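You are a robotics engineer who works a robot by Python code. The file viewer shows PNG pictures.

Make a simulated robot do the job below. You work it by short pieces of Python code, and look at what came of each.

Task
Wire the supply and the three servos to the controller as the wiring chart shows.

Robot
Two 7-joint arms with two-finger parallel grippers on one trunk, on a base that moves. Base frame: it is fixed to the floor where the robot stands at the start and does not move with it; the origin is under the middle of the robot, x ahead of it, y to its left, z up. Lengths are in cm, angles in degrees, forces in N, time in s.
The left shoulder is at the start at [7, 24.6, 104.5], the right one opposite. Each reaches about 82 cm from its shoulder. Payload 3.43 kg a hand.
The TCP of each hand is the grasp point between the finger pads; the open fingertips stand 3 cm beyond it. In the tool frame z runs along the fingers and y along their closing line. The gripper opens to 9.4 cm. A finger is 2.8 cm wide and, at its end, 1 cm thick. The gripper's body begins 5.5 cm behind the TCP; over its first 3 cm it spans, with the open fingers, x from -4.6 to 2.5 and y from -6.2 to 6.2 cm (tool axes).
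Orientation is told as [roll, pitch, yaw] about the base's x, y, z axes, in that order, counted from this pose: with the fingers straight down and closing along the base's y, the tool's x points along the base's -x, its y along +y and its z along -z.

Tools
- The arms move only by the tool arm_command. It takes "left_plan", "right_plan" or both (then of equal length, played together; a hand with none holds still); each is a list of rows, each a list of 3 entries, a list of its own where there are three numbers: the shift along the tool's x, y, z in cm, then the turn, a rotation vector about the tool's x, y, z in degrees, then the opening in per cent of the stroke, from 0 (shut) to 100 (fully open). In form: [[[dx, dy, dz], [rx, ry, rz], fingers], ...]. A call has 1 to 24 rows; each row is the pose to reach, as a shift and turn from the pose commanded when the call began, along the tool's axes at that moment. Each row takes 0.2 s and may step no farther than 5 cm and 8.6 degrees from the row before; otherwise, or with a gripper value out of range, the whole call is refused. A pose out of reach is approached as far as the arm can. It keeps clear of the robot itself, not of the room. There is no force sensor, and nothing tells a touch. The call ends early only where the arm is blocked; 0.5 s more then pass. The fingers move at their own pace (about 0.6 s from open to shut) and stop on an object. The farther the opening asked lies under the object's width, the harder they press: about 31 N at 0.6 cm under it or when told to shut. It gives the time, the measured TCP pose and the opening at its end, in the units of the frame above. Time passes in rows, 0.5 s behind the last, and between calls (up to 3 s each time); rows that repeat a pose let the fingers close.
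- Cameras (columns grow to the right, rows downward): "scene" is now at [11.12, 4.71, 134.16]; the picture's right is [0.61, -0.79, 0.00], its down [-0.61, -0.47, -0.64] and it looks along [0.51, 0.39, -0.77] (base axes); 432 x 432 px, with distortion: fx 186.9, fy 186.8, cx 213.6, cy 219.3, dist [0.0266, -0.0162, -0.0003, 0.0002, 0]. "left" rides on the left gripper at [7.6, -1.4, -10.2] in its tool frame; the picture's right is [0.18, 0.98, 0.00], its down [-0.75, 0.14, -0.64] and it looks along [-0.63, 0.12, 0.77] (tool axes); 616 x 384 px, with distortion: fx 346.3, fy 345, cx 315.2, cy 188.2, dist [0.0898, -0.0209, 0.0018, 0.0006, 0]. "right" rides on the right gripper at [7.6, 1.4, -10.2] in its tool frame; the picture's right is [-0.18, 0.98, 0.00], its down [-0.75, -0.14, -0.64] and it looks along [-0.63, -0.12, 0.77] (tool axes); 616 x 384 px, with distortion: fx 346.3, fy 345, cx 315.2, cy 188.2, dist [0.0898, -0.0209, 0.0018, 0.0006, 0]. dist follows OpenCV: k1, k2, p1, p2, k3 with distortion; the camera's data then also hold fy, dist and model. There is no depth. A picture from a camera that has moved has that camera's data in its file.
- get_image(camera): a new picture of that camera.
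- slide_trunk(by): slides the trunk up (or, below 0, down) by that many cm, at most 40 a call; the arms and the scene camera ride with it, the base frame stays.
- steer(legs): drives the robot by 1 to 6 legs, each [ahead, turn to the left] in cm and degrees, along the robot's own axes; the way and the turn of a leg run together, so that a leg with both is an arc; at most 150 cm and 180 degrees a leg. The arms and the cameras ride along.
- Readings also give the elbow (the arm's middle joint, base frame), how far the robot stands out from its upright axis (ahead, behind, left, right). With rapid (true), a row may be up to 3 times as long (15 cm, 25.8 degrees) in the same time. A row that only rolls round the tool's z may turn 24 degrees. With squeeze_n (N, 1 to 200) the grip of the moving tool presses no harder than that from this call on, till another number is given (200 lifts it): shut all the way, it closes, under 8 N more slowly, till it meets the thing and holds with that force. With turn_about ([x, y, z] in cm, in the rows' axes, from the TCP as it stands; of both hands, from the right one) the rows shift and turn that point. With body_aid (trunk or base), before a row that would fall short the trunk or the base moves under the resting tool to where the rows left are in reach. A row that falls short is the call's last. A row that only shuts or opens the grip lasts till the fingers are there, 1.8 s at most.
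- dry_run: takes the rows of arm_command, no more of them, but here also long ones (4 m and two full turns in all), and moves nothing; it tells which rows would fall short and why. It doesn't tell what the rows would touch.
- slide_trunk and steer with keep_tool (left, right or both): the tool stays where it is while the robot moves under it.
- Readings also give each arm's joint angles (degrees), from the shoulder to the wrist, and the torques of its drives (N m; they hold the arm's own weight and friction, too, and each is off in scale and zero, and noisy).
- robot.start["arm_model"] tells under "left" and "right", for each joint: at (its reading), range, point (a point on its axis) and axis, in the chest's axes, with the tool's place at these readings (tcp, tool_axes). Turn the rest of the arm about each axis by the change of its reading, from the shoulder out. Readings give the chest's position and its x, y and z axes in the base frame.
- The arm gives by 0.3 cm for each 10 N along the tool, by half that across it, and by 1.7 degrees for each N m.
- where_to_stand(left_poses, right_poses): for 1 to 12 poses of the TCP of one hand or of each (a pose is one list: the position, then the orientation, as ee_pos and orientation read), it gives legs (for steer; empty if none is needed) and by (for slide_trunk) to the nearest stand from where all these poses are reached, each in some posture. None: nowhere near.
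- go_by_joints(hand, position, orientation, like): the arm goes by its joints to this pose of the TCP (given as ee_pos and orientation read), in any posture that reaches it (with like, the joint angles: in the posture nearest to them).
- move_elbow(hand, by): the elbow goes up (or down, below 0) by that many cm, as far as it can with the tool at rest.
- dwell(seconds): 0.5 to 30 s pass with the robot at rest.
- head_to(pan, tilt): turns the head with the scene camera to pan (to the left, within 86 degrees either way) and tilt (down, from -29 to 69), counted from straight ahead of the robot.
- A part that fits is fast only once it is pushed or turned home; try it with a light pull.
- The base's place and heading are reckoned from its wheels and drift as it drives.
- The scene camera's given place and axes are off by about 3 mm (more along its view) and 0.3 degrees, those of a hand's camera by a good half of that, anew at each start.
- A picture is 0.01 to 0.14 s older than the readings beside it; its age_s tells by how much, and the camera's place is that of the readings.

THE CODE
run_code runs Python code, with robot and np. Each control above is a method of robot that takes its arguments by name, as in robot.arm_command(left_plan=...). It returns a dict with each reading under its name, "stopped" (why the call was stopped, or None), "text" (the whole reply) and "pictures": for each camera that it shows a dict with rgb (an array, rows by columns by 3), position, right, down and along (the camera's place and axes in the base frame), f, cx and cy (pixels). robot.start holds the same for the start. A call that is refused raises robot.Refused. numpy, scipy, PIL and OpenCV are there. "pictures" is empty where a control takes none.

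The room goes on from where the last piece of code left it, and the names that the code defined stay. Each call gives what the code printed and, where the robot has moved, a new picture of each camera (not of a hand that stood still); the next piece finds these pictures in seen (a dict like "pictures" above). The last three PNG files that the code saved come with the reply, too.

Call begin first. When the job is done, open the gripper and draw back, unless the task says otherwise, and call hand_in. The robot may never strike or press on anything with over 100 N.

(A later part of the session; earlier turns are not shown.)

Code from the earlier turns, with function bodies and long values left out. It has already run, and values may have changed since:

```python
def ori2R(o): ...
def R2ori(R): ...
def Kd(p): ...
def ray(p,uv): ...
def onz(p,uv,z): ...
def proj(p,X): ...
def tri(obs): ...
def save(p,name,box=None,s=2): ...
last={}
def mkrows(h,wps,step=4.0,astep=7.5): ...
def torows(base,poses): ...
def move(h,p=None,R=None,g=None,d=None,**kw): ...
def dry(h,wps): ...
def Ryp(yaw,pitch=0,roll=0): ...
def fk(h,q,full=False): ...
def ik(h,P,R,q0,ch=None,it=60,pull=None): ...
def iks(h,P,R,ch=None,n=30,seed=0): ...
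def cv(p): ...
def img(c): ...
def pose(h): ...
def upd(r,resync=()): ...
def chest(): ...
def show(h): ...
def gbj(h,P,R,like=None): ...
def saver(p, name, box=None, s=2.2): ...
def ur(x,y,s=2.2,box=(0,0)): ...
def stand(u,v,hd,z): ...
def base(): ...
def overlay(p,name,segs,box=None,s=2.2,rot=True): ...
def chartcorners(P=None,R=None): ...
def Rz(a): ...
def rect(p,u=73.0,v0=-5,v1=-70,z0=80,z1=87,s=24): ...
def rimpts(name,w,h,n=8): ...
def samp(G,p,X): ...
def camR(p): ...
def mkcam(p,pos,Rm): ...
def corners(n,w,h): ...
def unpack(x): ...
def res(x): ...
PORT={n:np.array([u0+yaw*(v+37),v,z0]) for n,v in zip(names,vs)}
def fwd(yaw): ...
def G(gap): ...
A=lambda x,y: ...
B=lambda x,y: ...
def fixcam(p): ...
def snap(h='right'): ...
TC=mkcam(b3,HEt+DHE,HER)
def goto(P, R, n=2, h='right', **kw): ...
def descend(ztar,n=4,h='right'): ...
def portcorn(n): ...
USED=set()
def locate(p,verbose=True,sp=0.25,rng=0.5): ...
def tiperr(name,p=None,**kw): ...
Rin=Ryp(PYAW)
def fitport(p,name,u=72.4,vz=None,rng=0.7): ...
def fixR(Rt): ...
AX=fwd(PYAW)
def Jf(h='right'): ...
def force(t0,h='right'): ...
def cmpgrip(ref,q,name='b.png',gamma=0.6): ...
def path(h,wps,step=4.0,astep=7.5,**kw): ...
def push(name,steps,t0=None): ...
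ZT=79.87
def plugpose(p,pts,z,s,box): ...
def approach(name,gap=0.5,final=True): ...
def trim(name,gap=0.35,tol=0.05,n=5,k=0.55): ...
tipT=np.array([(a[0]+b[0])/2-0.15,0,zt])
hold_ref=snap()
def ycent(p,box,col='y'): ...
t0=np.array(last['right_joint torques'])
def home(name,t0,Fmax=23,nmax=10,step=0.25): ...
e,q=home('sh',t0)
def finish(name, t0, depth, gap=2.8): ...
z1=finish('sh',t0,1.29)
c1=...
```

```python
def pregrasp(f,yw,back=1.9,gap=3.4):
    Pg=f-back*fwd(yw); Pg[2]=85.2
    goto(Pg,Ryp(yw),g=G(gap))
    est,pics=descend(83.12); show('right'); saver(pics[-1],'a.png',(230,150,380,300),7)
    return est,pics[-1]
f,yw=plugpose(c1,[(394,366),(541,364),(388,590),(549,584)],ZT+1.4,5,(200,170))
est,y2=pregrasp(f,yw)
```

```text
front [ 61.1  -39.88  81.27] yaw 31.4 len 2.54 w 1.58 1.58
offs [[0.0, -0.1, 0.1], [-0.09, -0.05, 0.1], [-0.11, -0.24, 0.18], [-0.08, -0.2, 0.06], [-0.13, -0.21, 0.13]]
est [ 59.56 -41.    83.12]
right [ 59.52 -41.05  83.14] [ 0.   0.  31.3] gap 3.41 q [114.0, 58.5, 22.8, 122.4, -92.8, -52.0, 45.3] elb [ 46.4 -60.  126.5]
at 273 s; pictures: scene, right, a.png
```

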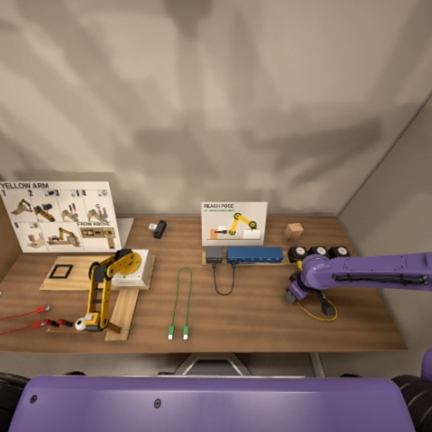

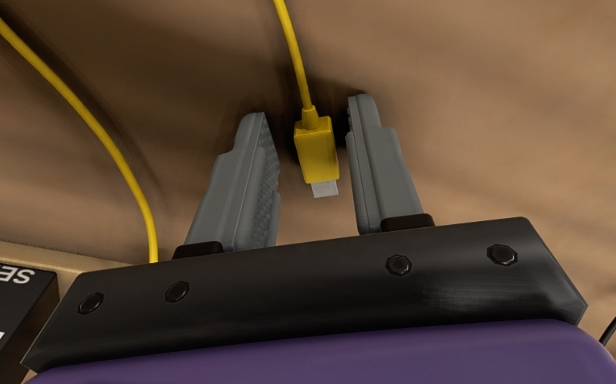

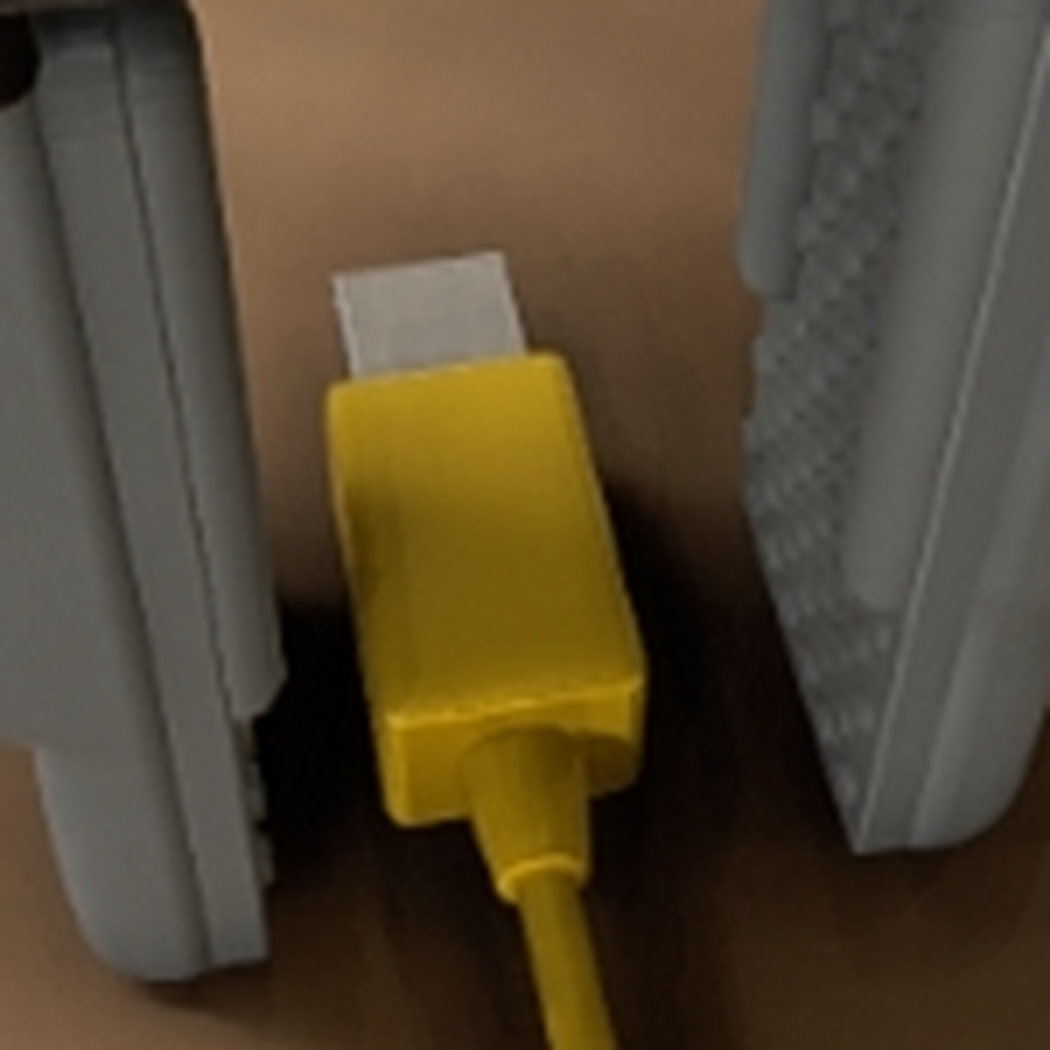

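```python
def grasp(est,pa,pb,pre):
    global tipT,hold_ref
    zt=est[2]-(ZT+0.7)
    a=onz(TC,ur(*pa,7,(230,150)),zt-0.37); b=onz(TC,ur(*pb,7,(230,150)),zt-0.37); print(a,b)
    tipT=np.array([(a[0]+b[0])/2-0.15,0,zt]); print(tipT)
    move('right',g=0); show('right'); hold_ref=snap(); cmpgrip(pre,hold_ref,'c.png',gamma=1)
grasp(est,(333,275),(503,251),y2)
move('right',d=[0,0,2.8],step=1)
path('right',[([61,-32,86],Ryp(20),0),([66,PORT['3'][1],85.8],Rin,0)],step=1.5,astep=5); show('right')
e,q=approach('3'); e,q=trim('3'); cmpgrip(hold_ref,q,gamma=0.8); overlay(q,'a.png',[[X] for X in PORT.values()])
```

```text
[-3.05925118  0.74787252  2.184     ] [-3.06109925 -0.4246605   2.184     ]
[-3.21017521  0.          2.554     ]
right [ 59.54 -41.08  83.13] [ 0.   0.  31.3] gap 1.49 q [114.1, 58.5, 22.7, 122.4, -92.8, -51.9, 45.2] elb [ 46.4 -60.  126.5]
right [ 66.11 -30.18  85.98] [0.1 0.2 0.2] gap 1.49 q [108.9, 35.9, 36.8, 112.8, -76.3, -53.6, 83.2] elb [ 54.9 -51.6 128.6]
ports ['1'] corr [ 0.12  0.03 -0.03  0.01 -0.01 -0.  ] rms 0.2
tip-port [-2.88 -0.04  0.19] by reading [-2.88 -0.12  0.21] ori [0.06 0.05 0.33]
ports ['1', '5'] corr [ 0.09 -0.02  0.05 -0.01 -0.01 -0.08] rms 0.28
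tip-port [-1.45 -0.05  0.09] by reading [-1.51 -0.01 -0.01] ori [ 0.06 -0.04  0.49]
ports ['1', '5'] corr [ 0.09  0.01  0.06  0.01 -0.01 -0.05] rms 0.19
tip-port [-0.81  0.04 -0.07] by reading [-0.83 -0.08 -0.08] ori [0.   0.08 0.38]
ports ['1', '5'] corr [ 0.12  0.    0.01  0.02 -0.01 -0.1 ] rms 0.26
tip-port [-0.62 -0.02  0.  ] by reading [-0.58 -0.07 -0.01] ori [ 0.03 -0.1   0.48]
tip-port [-0.62 -0.02  0.  ] by reading [-0.58 -0.07 -0.01] ori [ 0.03 -0.1   0.48]
tip-port [-0.5  -0.09  0.01] by reading [-0.59 -0.09 -0.02] ori [ 0.01 -0.07  0.42]
tip-port [-0.34  0.01  0.  ] by reading [-0.27 -0.01 -0.03] ori [ 0.   -0.08  0.42]
at 281 s; pictures: scene, right, c.png, b.png, a.png
```

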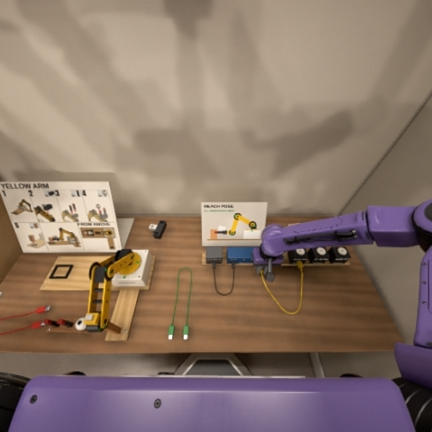

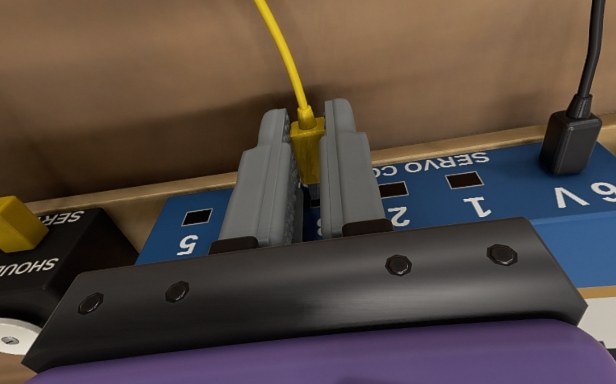

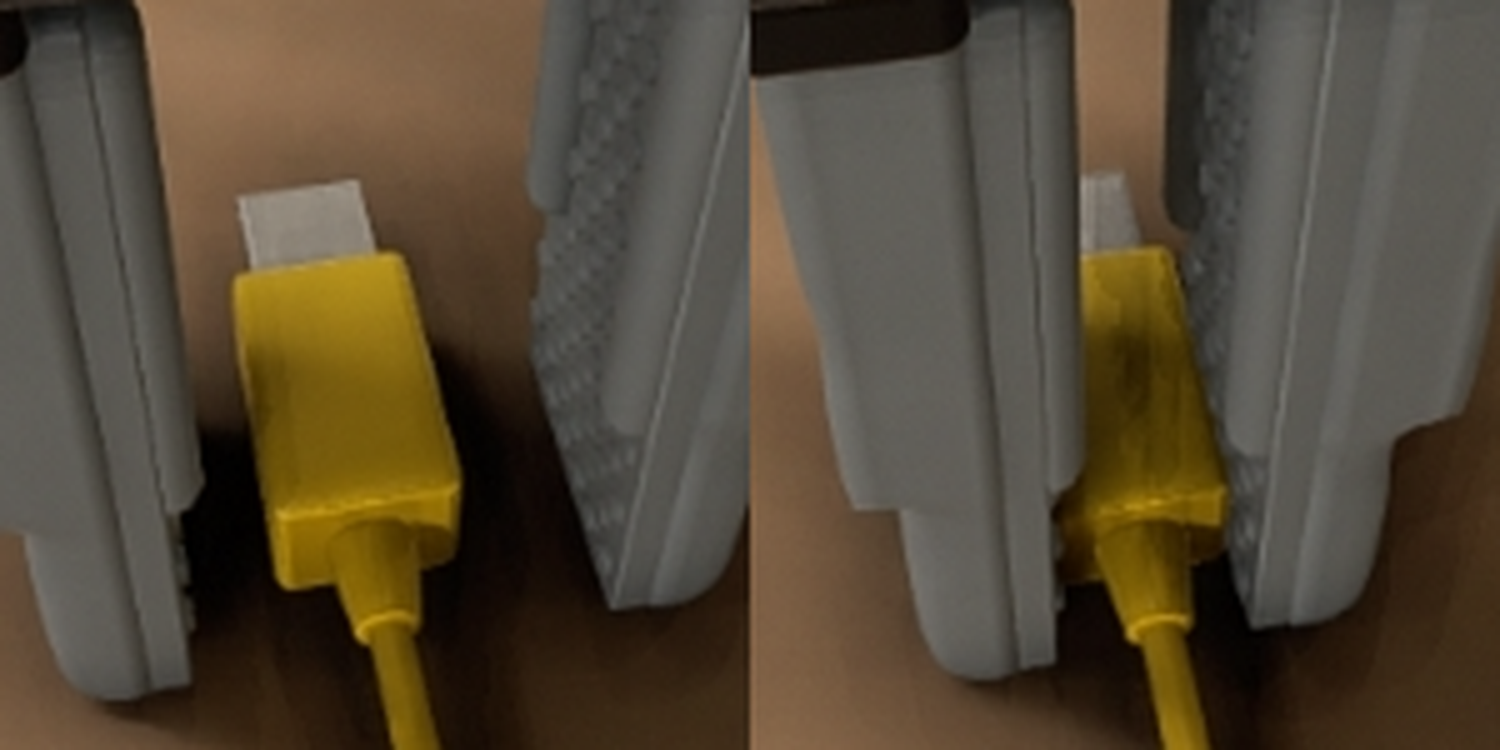

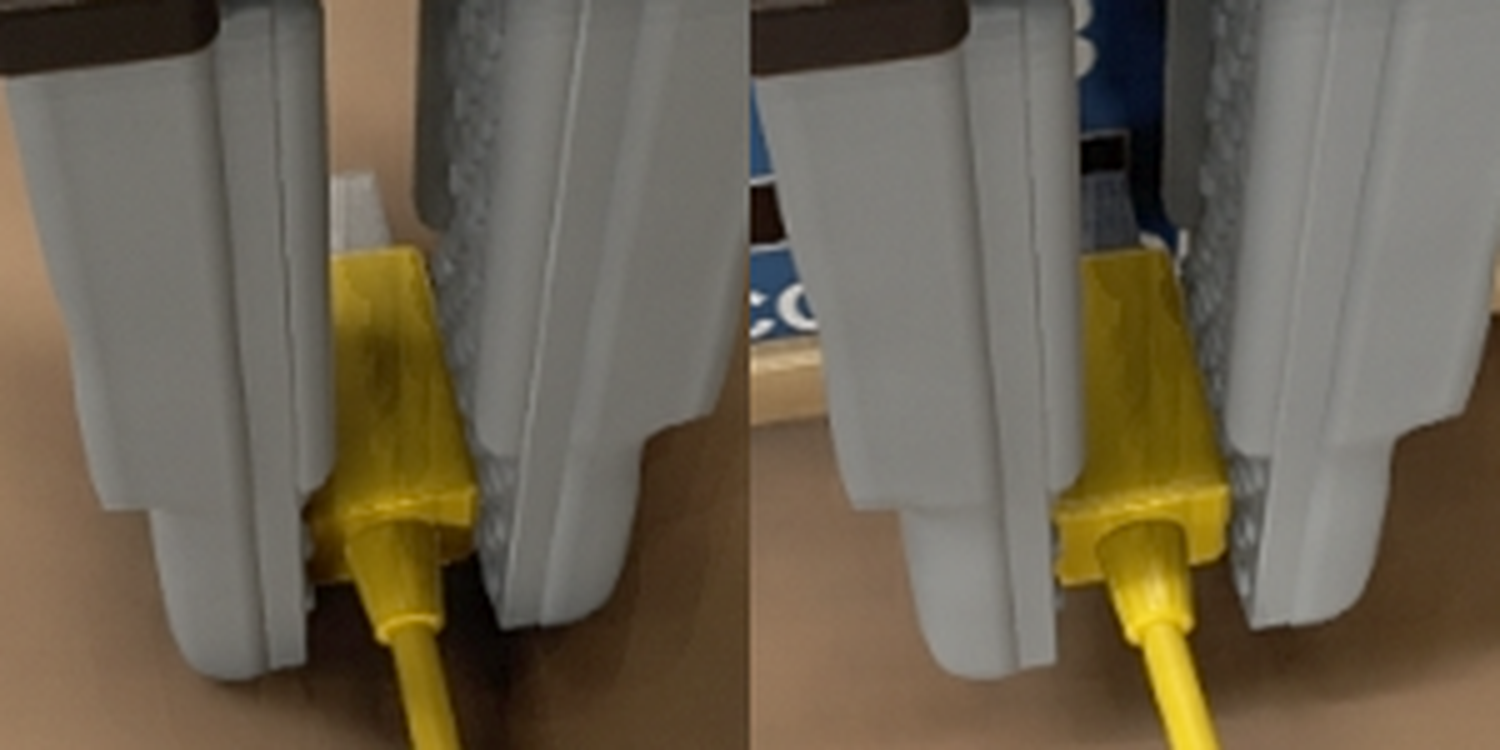

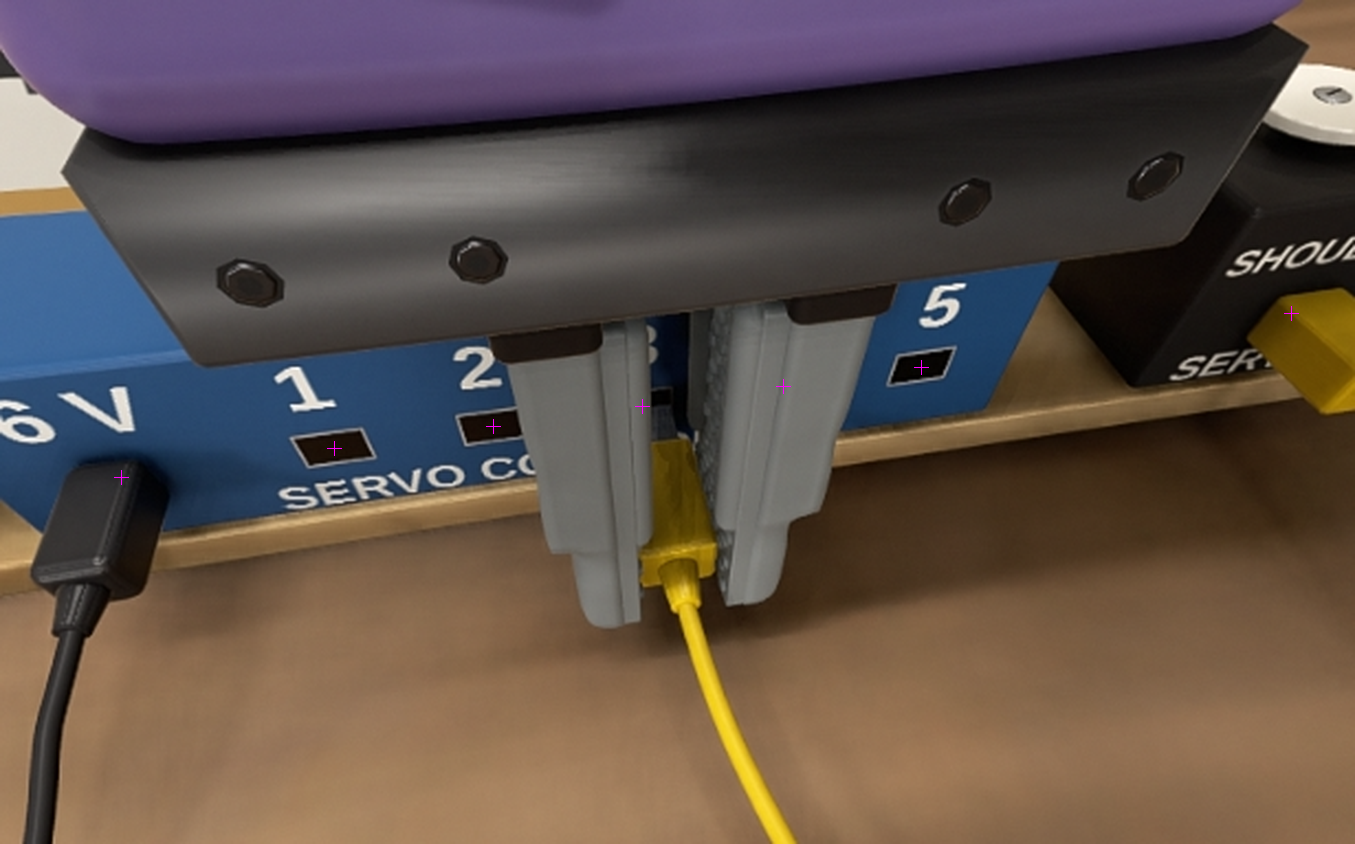

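```python
def insert(name):
    global t0
    t0=np.array(last['right_joint torques'])
    for i in range(14):
        e,q=push(name,[0.25],t0); F=force(t0)@AX
        if e[0]<0.45 and F>8: print('BLOCKED at mouth'); return e,q,False
        if F>22: break
    return e,q,e[0]>1.15
e,q,ok=insert('3'); cmpgrip(hold_ref,q,gamma=0.7); print(ok)
```

```text
tip [-0.05 -0.05 -0.01] n 2 ori [ 0.1 -0.   0.4] cmd [ 68.91 -29.92  85.57] F [ 0.3  0.5 -0.5]
tip [ 0.14 -0.07 -0.05] n 2 ori [0.1 0.1 0.5] cmd [ 69.16 -29.92  85.57] F [ 0.5 -0.9  1. ]
tip [ 0.31 -0.03 -0.05] n 2 ori [0.1 0.3 0.4] cmd [ 69.41 -29.92  85.57] F [ 3.  -0.9  0.8]
tip [ 0.57 -0.03 -0.05] n 2 ori [0.  0.4 0.5] cmd [ 69.66 -29.92  85.57] F [3.4 0.7 0. ]
tip [ 0.67 -0.03 -0.06] n 2 ori [0.  0.5 0.5] cmd [ 69.91 -29.92  85.57] F [ 5.8 -1.2  0.5]
tip [ 0.76 -0.03 -0.05] n 3 ori [0.1 0.6 0.5] cmd [ 70.16 -29.91  85.57] F [ 9.1  0.6 -1. ]
tip [ 1.12 -0.02 -0.05] n 3 ori [0.1 0.6 0.6] cmd [ 70.41 -29.91  85.57] F [ 6.3 -1.2  2.2]
tip [ 1.24 -0.02 -0.04] n 3 ori [0.1 0.6 0.6] cmd [ 70.66 -29.91  85.57] F [10.5  0.4 -1.3]
tip [ 1.25 -0.02 -0.05] n 3 ori [-0.   0.9  0.5] cmd [ 70.91 -29.91  85.57] F [13.3  0.3 -1.2]
tip [ 1.26 -0.02 -0.05] n 3 ori [0.  1.2 0.5] cmd [ 71.16 -29.91  85.57] F [18.8  1.1 -3. ]
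tip [ 1.27 -0.02 -0.05] n 3 ori [0.  1.4 0.6] cmd [ 71.41 -29.91  85.57] F [23.8  1.4 -5.4]
True
at 287 s; pictures: scene, right, left, b.png
```

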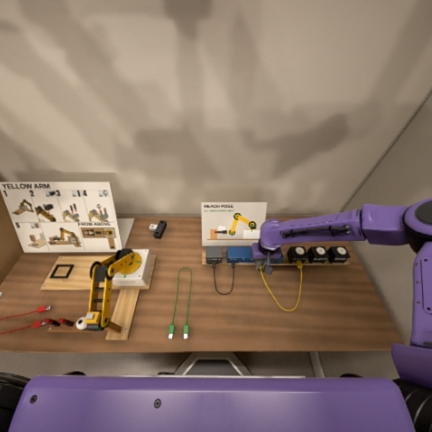

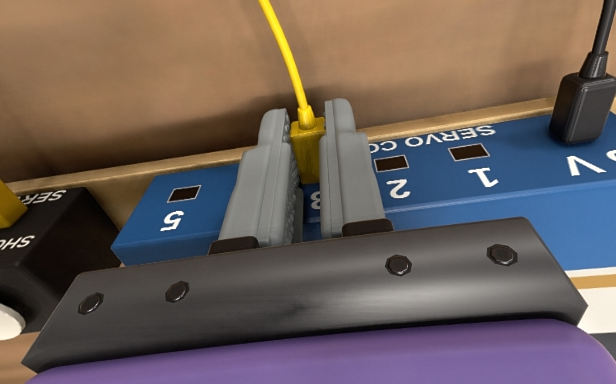

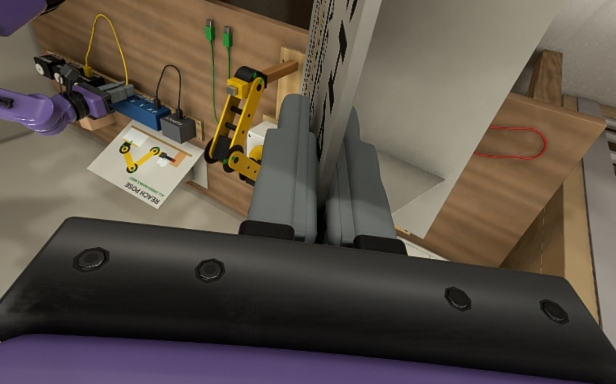

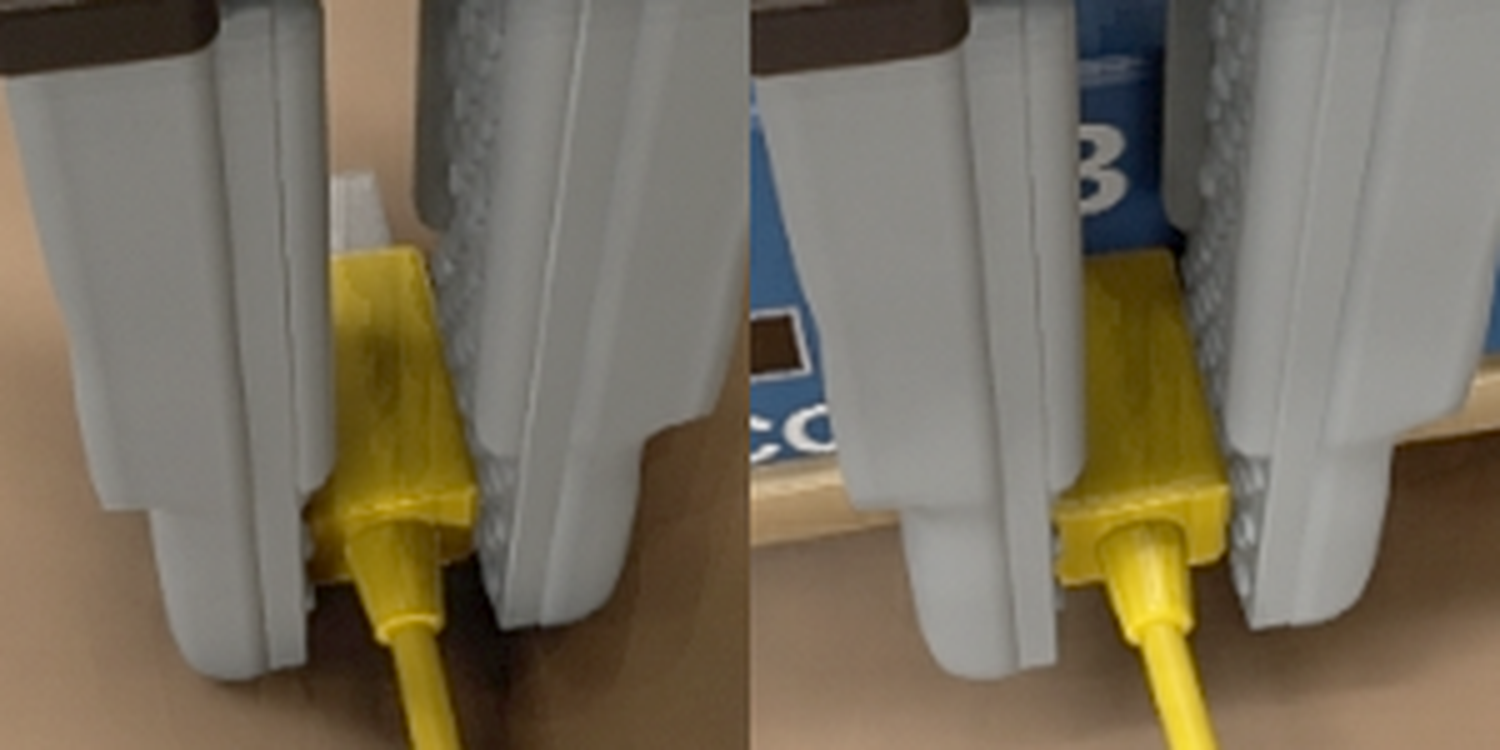

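```python
z1=finish('3',t0,1.25)
move('right',[66,-30,98],Ryp(0),g=G(4))
upd(robot.head_to(pan=86,tilt=35)); hs=img('scene'); save(hs,'a.png',s=2.5)
upd(robot.head_to(pan=-86,tilt=45)); hs2=img('scene'); save(hs2,'b.png',s=2)
upd(robot.head_to(pan=0,tilt=50))
```

```text
tip [ 1.27 -0.01 -0.04] n 3 ori [-0.   1.   0.5] cmd [ 70.91 -29.91  85.57] F [14.3 -0.3 -1.9]
tip [ 1.26 -0.01 -0.04] n 3 ori [-0.   0.5  0.5] cmd [ 70.41 -29.91  85.57] F [ 4.2 -1.4  1.8]
tip [ 1.25 -0.01 -0.04] n 3 ori [-0.   0.2  0.4] cmd [ 70.19 -29.91  85.57] F [0.1 1.1 1.5]
tip [ 1.25 -0.01 -0.04] n 3 ori [-0.1 -0.2  0.4] cmd [ 69.97 -29.92  85.57] F [-4.   1.1  3.2]
tip [ 1.24 -0.01 -0.04] n 3 ori [-0.   0.2  0.4] cmd [ 70.27 -29.91  85.57] F [2.5 2.4 0.7]
at 300 s; pictures: scene, right, left, a.png, b.png
```

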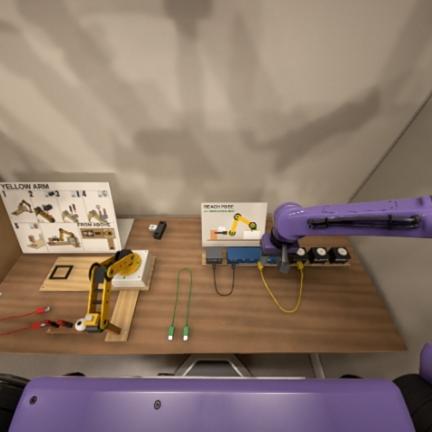

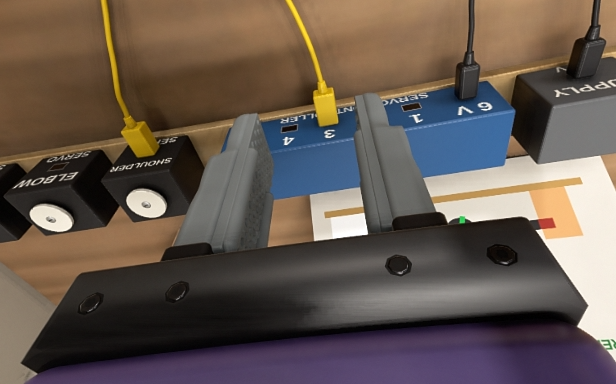

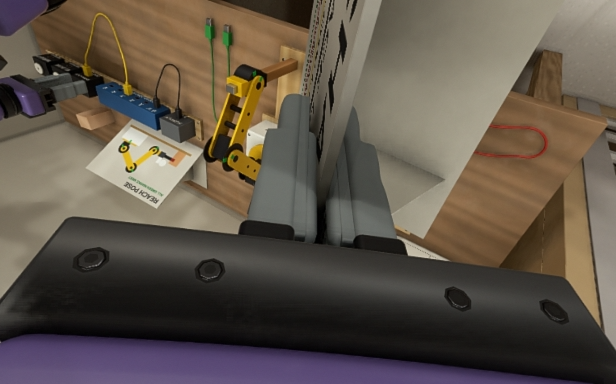

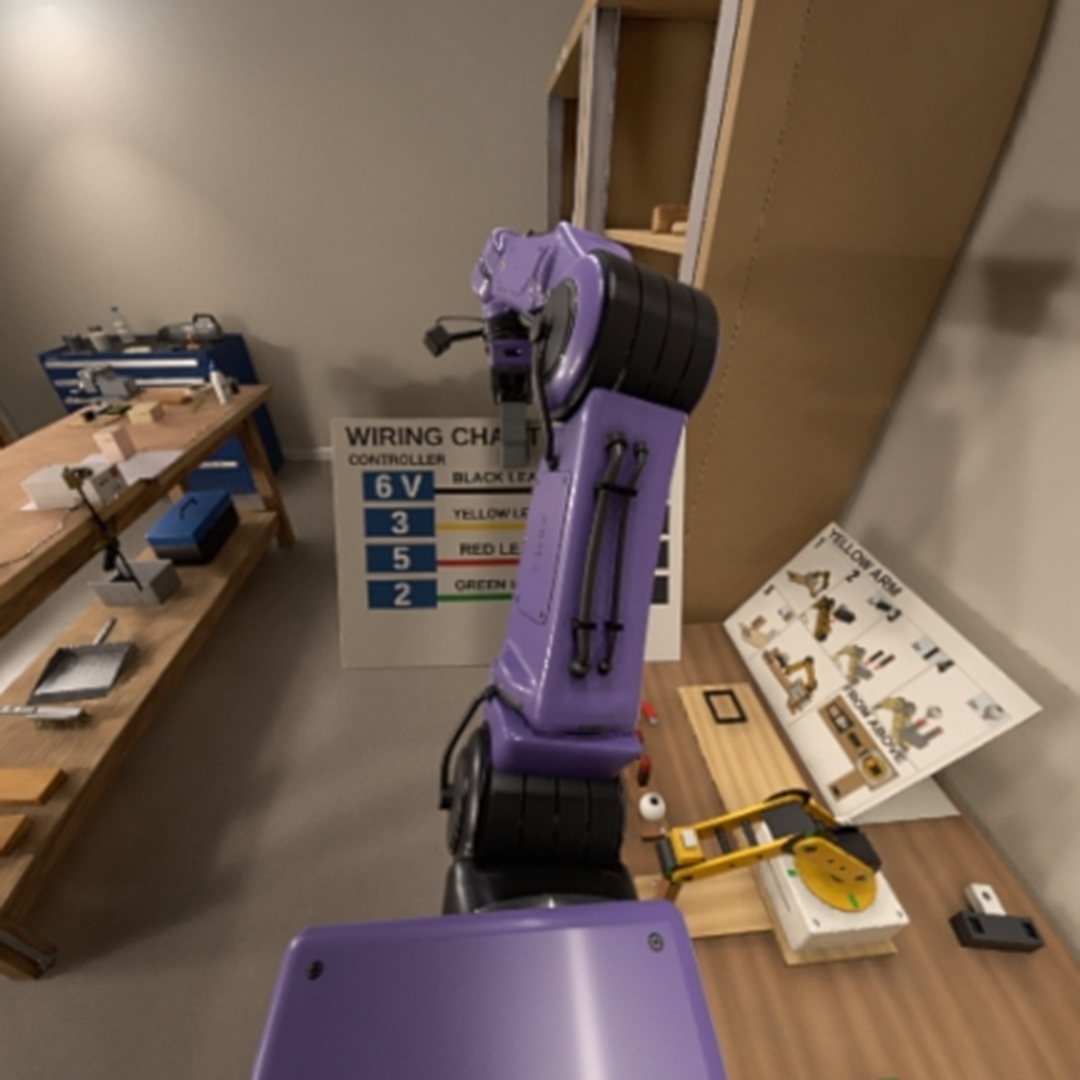

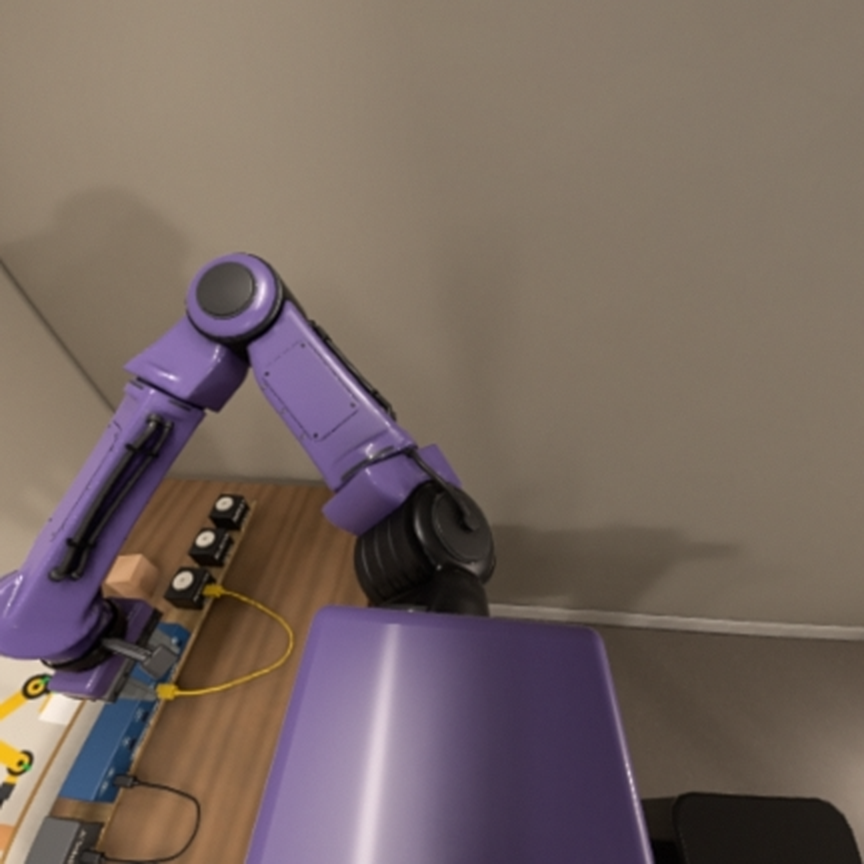

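```python
for uv,z in [((288,545),0),((40,975),0),((270,388),88),((0,600),88)]: print(onz(hs,(uv[0]/2.5,uv[1]/2.5),z).round(0))
lf=img('left'); sc=img('scene'); save(sc,'a.png',(0,270,130,360),8)
for uv in [(55,309),(41,312),(51,322),(33,326)]: print(onz(sc,uv,80.6).round(1))
print(base(),chartcorners().round(0).tolist())
for st in [(20,15,45,118),(18,30,30,118),(15,25,45,118),(24,-11,60,118)]:
    print(st)
    for yw in (-77,103):
        for s in iks('right',[51,48,83.1],Ryp(yw),stand(*st),n=14)[:4]: print('  ',yw,s)
```

```text
[-95. 230.   0.]
[-91.  40.   0.]
[-78. 233.  88.]
[-77.  81.  88.]
[55.7 44.7 80.6]
[54.7 49.2 80.6]
[51.6 43.9 80.6]
[50.3 49.4 80.6]
(array([ 24. , -11.2, 122.5]), np.float64(-0.3)) [[9.0, 38.0, 108.0], [10.0, 53.0, 134.0], [53.0, 51.0, 134.0], [52.0, 36.0, 108.0], [10.0, 57.0, 108.0], [52.0, 55.0, 108.0]]
(20, 15, 45, 118)
   -77 (39.0, array([ 65.,  16.,  93.,  88.,  34., 103., -17.]), array([ 64.,  17., 106.]))
   -77 (38.0, array([ 62.,  15.,  97.,  88.,  29., 107., -20.]), array([ 64.,  17., 105.]))
   -77 (35.0, array([  84.,   13.,   71.,   88.,  -72.,  -82., -137.]), array([ 65.,  20., 114.]))
   -77 (34.0, array([  87.,   12.,   67.,   88.,  -70.,  -79., -138.]), array([ 65.,  21., 115.]))
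   103 (38.0, array([ 75.,  15.,  82.,  88., -77., -93.,  46.]), array([ 65.,  19., 110.]))
   103 (38.0, array([ 75.,  15.,  82.,  88., -77., -93.,  46.]), array([ 65.,  19., 110.]))
   103 (31.0, array([ 95.,   8.,  58.,  88., -64., -70.,  39.]), array([ 64.,  22., 119.]))
   103 (1.0, array([120., -22.,  24.,  88., -12., -37.,  -0.]), array([ 51.,  28., 129.]))
(18, 30, 30, 118)
   -77 (37.0, array([ 59.,  24.,  93., 107.,  26., 108., -25.]), array([ 62.,  16., 104.]))
   -77 (37.0, array([ 66.,  24.,  87., 107.,  33., 102., -20.]), array([ 63.,  17., 106.]))
   -77 (33.0, array([  85.,   20.,   68.,  107.,  -79.,  -82., -139.]), array([ 64.,  20., 114.]))
   -77 (31.0, array([  92.,   17.,   62.,  107.,  -76.,  -75., -141.]), array([ 64.,  21., 117.]))
   103 (37.0, array([ 95.,  15.,  59., 107., -75., -71.,  38.]), array([ 64.,  22., 119.]))
   103 (37.0, array([ 75.,  23.,  78., 107., -81., -93.,  43.]), array([ 64.,  18., 110.]))
   103 (25.0, array([ 30.,  15., 121., 107., -18., 139., 120.]), array([52., 15., 94.]))
   103 (2.0, array([128., -21.,  29., 107., -24., -24.,  -5.]), array([ 50.,  33., 132.]))
(15, 25, 45, 118)
   -77 (35.0, array([ 64.,  38.,  91., 109.,  35., 100., -16.]), array([ 64.,  17., 107.]))
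   -77 (35.0, array([ 98.,  29.,  55., 109.,  68.,  68.,   3.]), array([ 64.,  23., 120.]))
   -77 (35.0, array([ 68.,  38.,  87., 109.,  39.,  96., -13.]), array([ 64.,  18., 109.]))
   -77 (34.0, array([  91.,   32.,   62.,  109.,  -77.,  -75., -138.]), array([ 65.,  21., 117.]))
   103 (35.0, array([  57.,   37.,   99.,  109.,  -85., -106.,   46.]), array([ 63.,  17., 105.]))
   103 (35.0, array([ 98.,  28.,  54., 109., -75., -67.,  40.]), array([ 64.,  23., 120.]))
   103 (35.0, array([ 81.,  36.,  73., 109., -80., -85.,  43.]), array([ 65.,  20., 113.]))
   103 (16.0, array([125.,  -7.,  21., 109., -33., -25.,   3.]), array([ 52.,  33., 132.]))
(24, -11, 60, 118)
at 300 s; pictures: a.png
```

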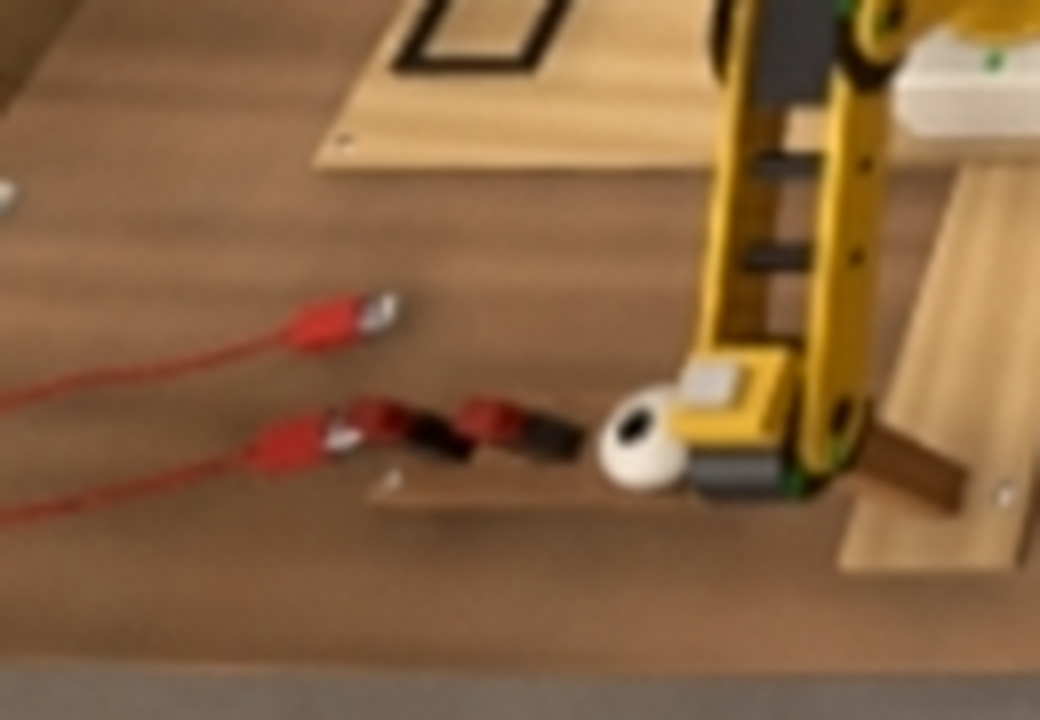

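```python
move('right',[63,-22,120],Ryp(0),g=G(3.6))
upd(robot.slide_trunk(by=2.5),['left','right']); show('right')
upd(robot.steer(legs=[[-28,0],[0,47],[35.5,0]]),['left','right']); print(base()); show('right'); show('left'); print(chartcorners().round(0).tolist())
r1=snap(); saver(r1,'a.png')
```

```text
right [ 62.86 -22.28 122.65] [-0.1 -0.1 -0.2] gap 3.6 q [150.3, 34.5, 56.0, 115.6, -16.0, -94.5, 89.6] elb [ 44.6 -50.5 146.2]
(array([ 19.3,  15.2, 124.8]), np.float64(48.6))
right [ 53.12  37.07 122.6 ] [ 0.   0.  48.8] gap 3.6 q [150.5, 34.5, 55.8, 115.6, -16.0, -94.5, 89.4] elb [ 62.1   5.1 146.1]
left [-22.76  61.49 134.47] [-30.3   0.6  46.9] gap 0.72 q [166.0, 22.9, -100.1, 72.7, 79.8, -158.8, -34.4] elb [ -1.4  50.  149.7]
[[-27.0, 36.0, 111.0], [-38.0, 47.0, 137.0], [-9.0, 78.0, 136.0], [2.0, 67.0, 110.0], [-41.0, 49.0, 111.0], [-12.0, 80.0, 110.0]]
at 309 s; pictures: scene, right, left, a.png
```

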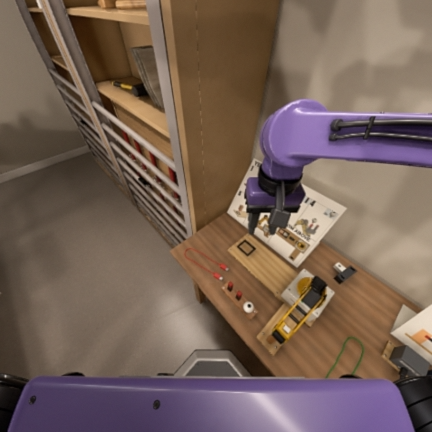

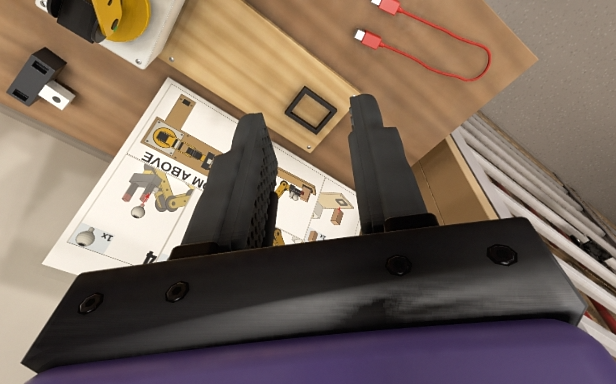

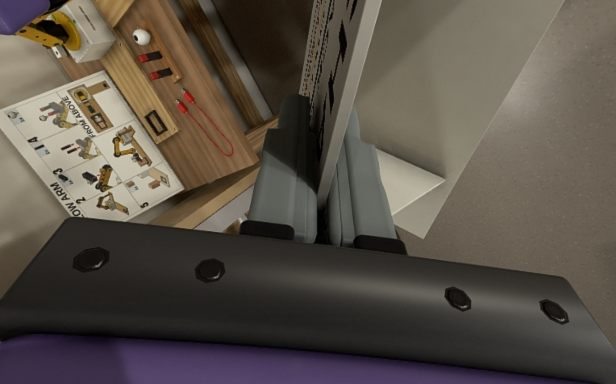

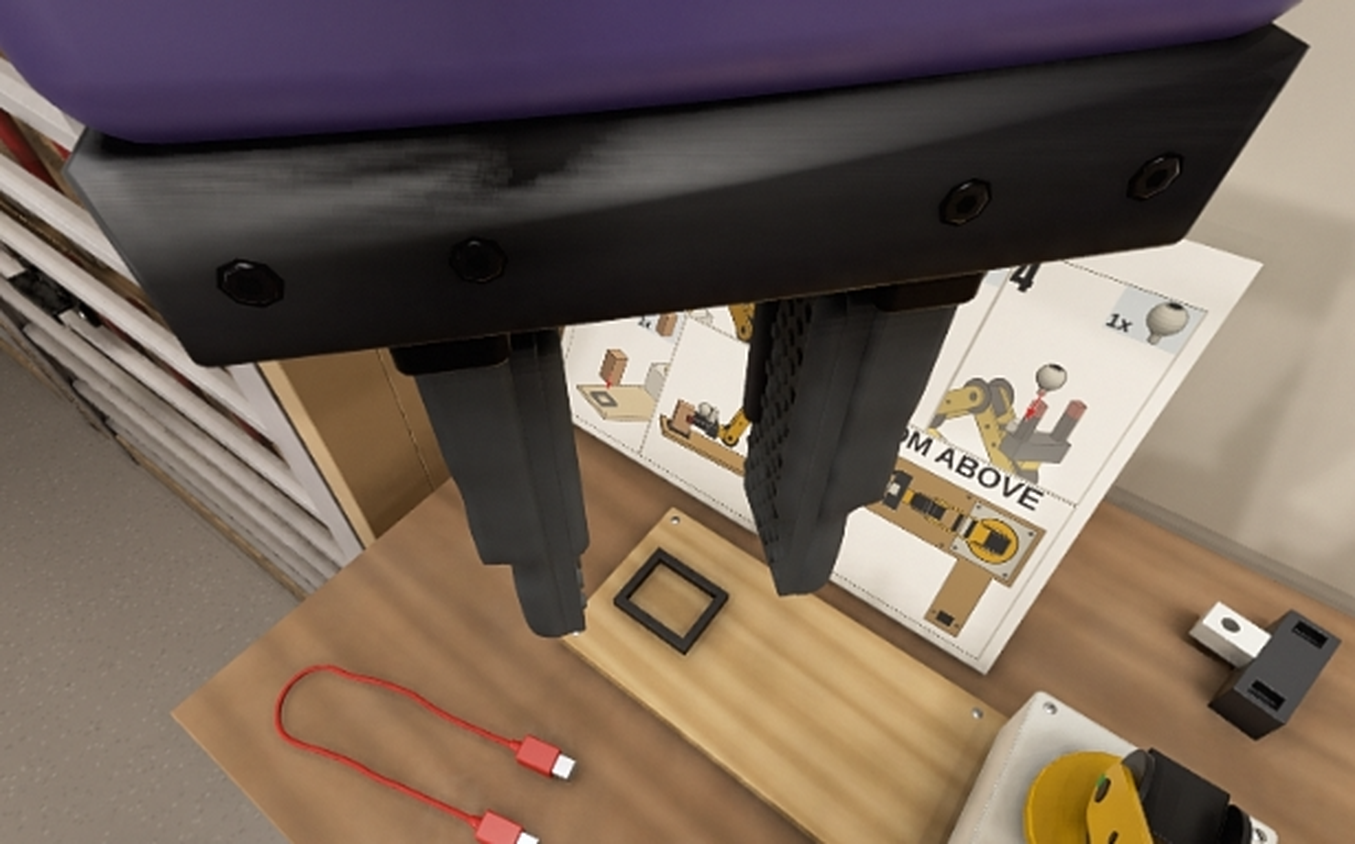

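```python
f,yw=plugpose(r1,[(562,752),(549,777),(530,736),(516,758)],ZT+1.4,2.2,(0,0))
print('loop',onz(r1,ur(285,685),80.1),'cabinet',onz(r1,ur(362,552),80))
yw=yw%360
Pg=f-1.9*fwd(yw)
wp=[([54,42,118],Ryp(120),G(3.6)),([54,45,112],Ryp(200),G(3.6)),([Pg[0],Pg[1],105],Ryp(yw),G(3.6)),([Pg[0],Pg[1],87.5],Ryp(yw),G(3.6)),([Pg[0],Pg[1],83.1],Ryp(yw),G(3.6))]
t=dry('right',wp); print(t)
if 'every row' in t:
    path('right',wp[:3]); show('right')
```

```text
front [54.74 46.8  81.27] yaw -78.0 len 2.44 w 1.63 1.53
loop [47.49959724 65.45454382 80.1       ] cabinet [57.27009974 70.05262264 80.        ]
every row is in reach
right [ 54.4   48.64 104.97] [  0.1  -0.3 -78. ] gap 3.6 q [80.1, 25.2, 100.2, 95.9, -57.7, -119.8, -123.2] elb [ 67.5  18.1 120.3]
at 316 s; pictures: scene, right
```

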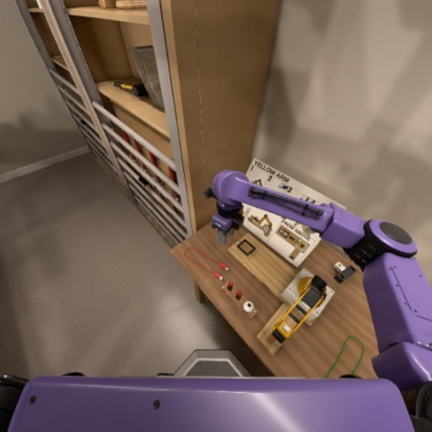

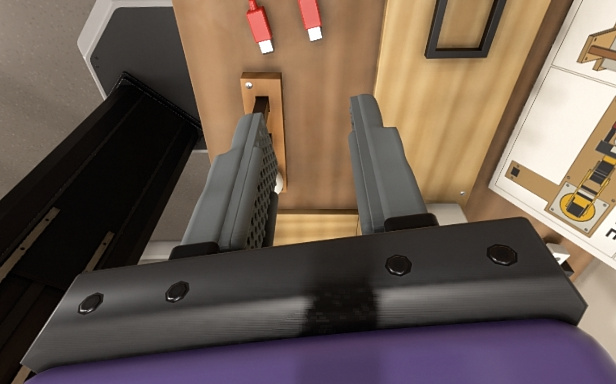

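```python
def elbow(by,h='right'):
    r=robot.move_elbow(hand=h,by=by); upd(r); show(h)
elbow(14)
for z in (99,93,87.5):
    move('right',[Pg[0],Pg[1],z]); show('right')
    if last['right_elbow'][2]<121: elbow(124-last['right_elbow'][2])
c1=snap(); saver(c1,'a.png',(200,170,420,350),5)
```

```text
right [ 54.41  48.68 104.9 ] [  0.2  -0.3 -78.1] gap 3.6 q [112.4, 20.5, 62.7, 95.9, -46.0, -83.4, -142.5] elb [ 65.3  18.7 134.2]
right [54.22 48.78 98.97] [  0.2  -0.4 -78.1] gap 3.6 q [106.6, 18.2, 59.5, 94.3, -53.1, -76.6, -143.4] elb [ 65.5  20.1 131.6]
right [54.38 48.65 92.99] [  0.1  -0.3 -78.1] gap 3.6 q [99.6, 16.4, 57.3, 90.9, -60.2, -71.2, -144.4] elb [ 65.4  21.5 128. ]
right [54.47 48.52 87.48] [  0.2  -0.4 -78.1] gap 3.6 q [93.6, 13.6, 54.3, 85.9, -65.1, -65.6, -146.4] elb [ 64.7  22.5 125.2]
at 321 s; pictures: scene, right, a.png
```

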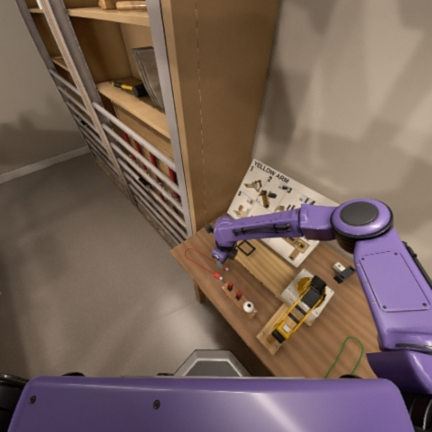

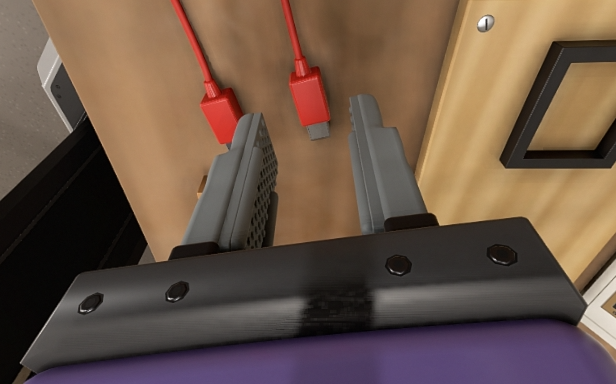

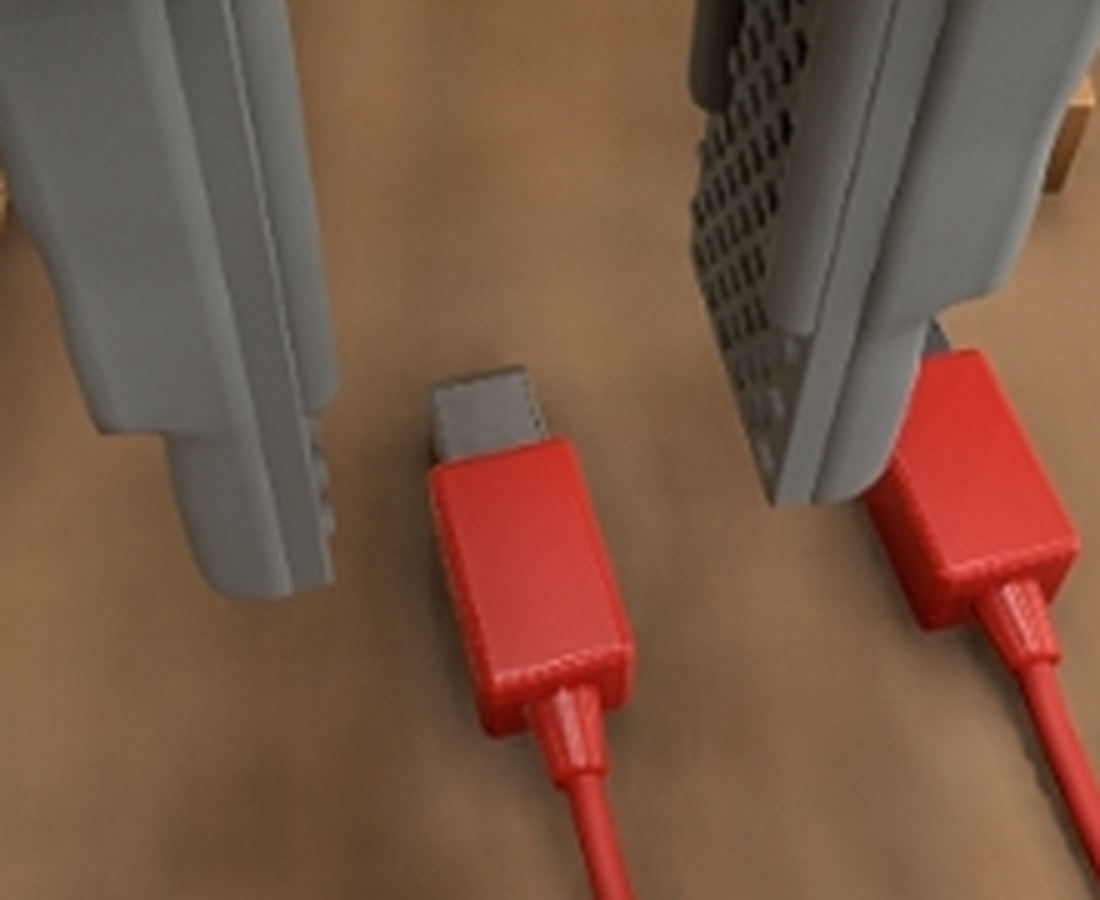

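```python
f,yw=plugpose(c1,[(430,465),(570,436),(486,687),(637,650)],ZT+1.4,5,(200,170))
est,y2=pregrasp(f,yw)
```

```text
front [54.6  47.26 81.27] yaw -74.6 len 2.47 w 1.54 1.53
offs [[0.04, -0.18, 0.01], [-0.06, -0.07, -0.09], [0.06, -0.07, -0.07], [-0.07, -0.2, -0.13], [-0.14, -0.23, -0.06]]
est [53.93 49.08 83.12]
right [53.83 48.99 83.13] [  0.2  -0.2 -74.7] gap 3.39 q [87.4, 10.7, 54.0, 79.8, -68.7, -63.1, -150.9] elb [ 63.6  23.4 121.7]
at 324 s; pictures: scene, right, a.png
```

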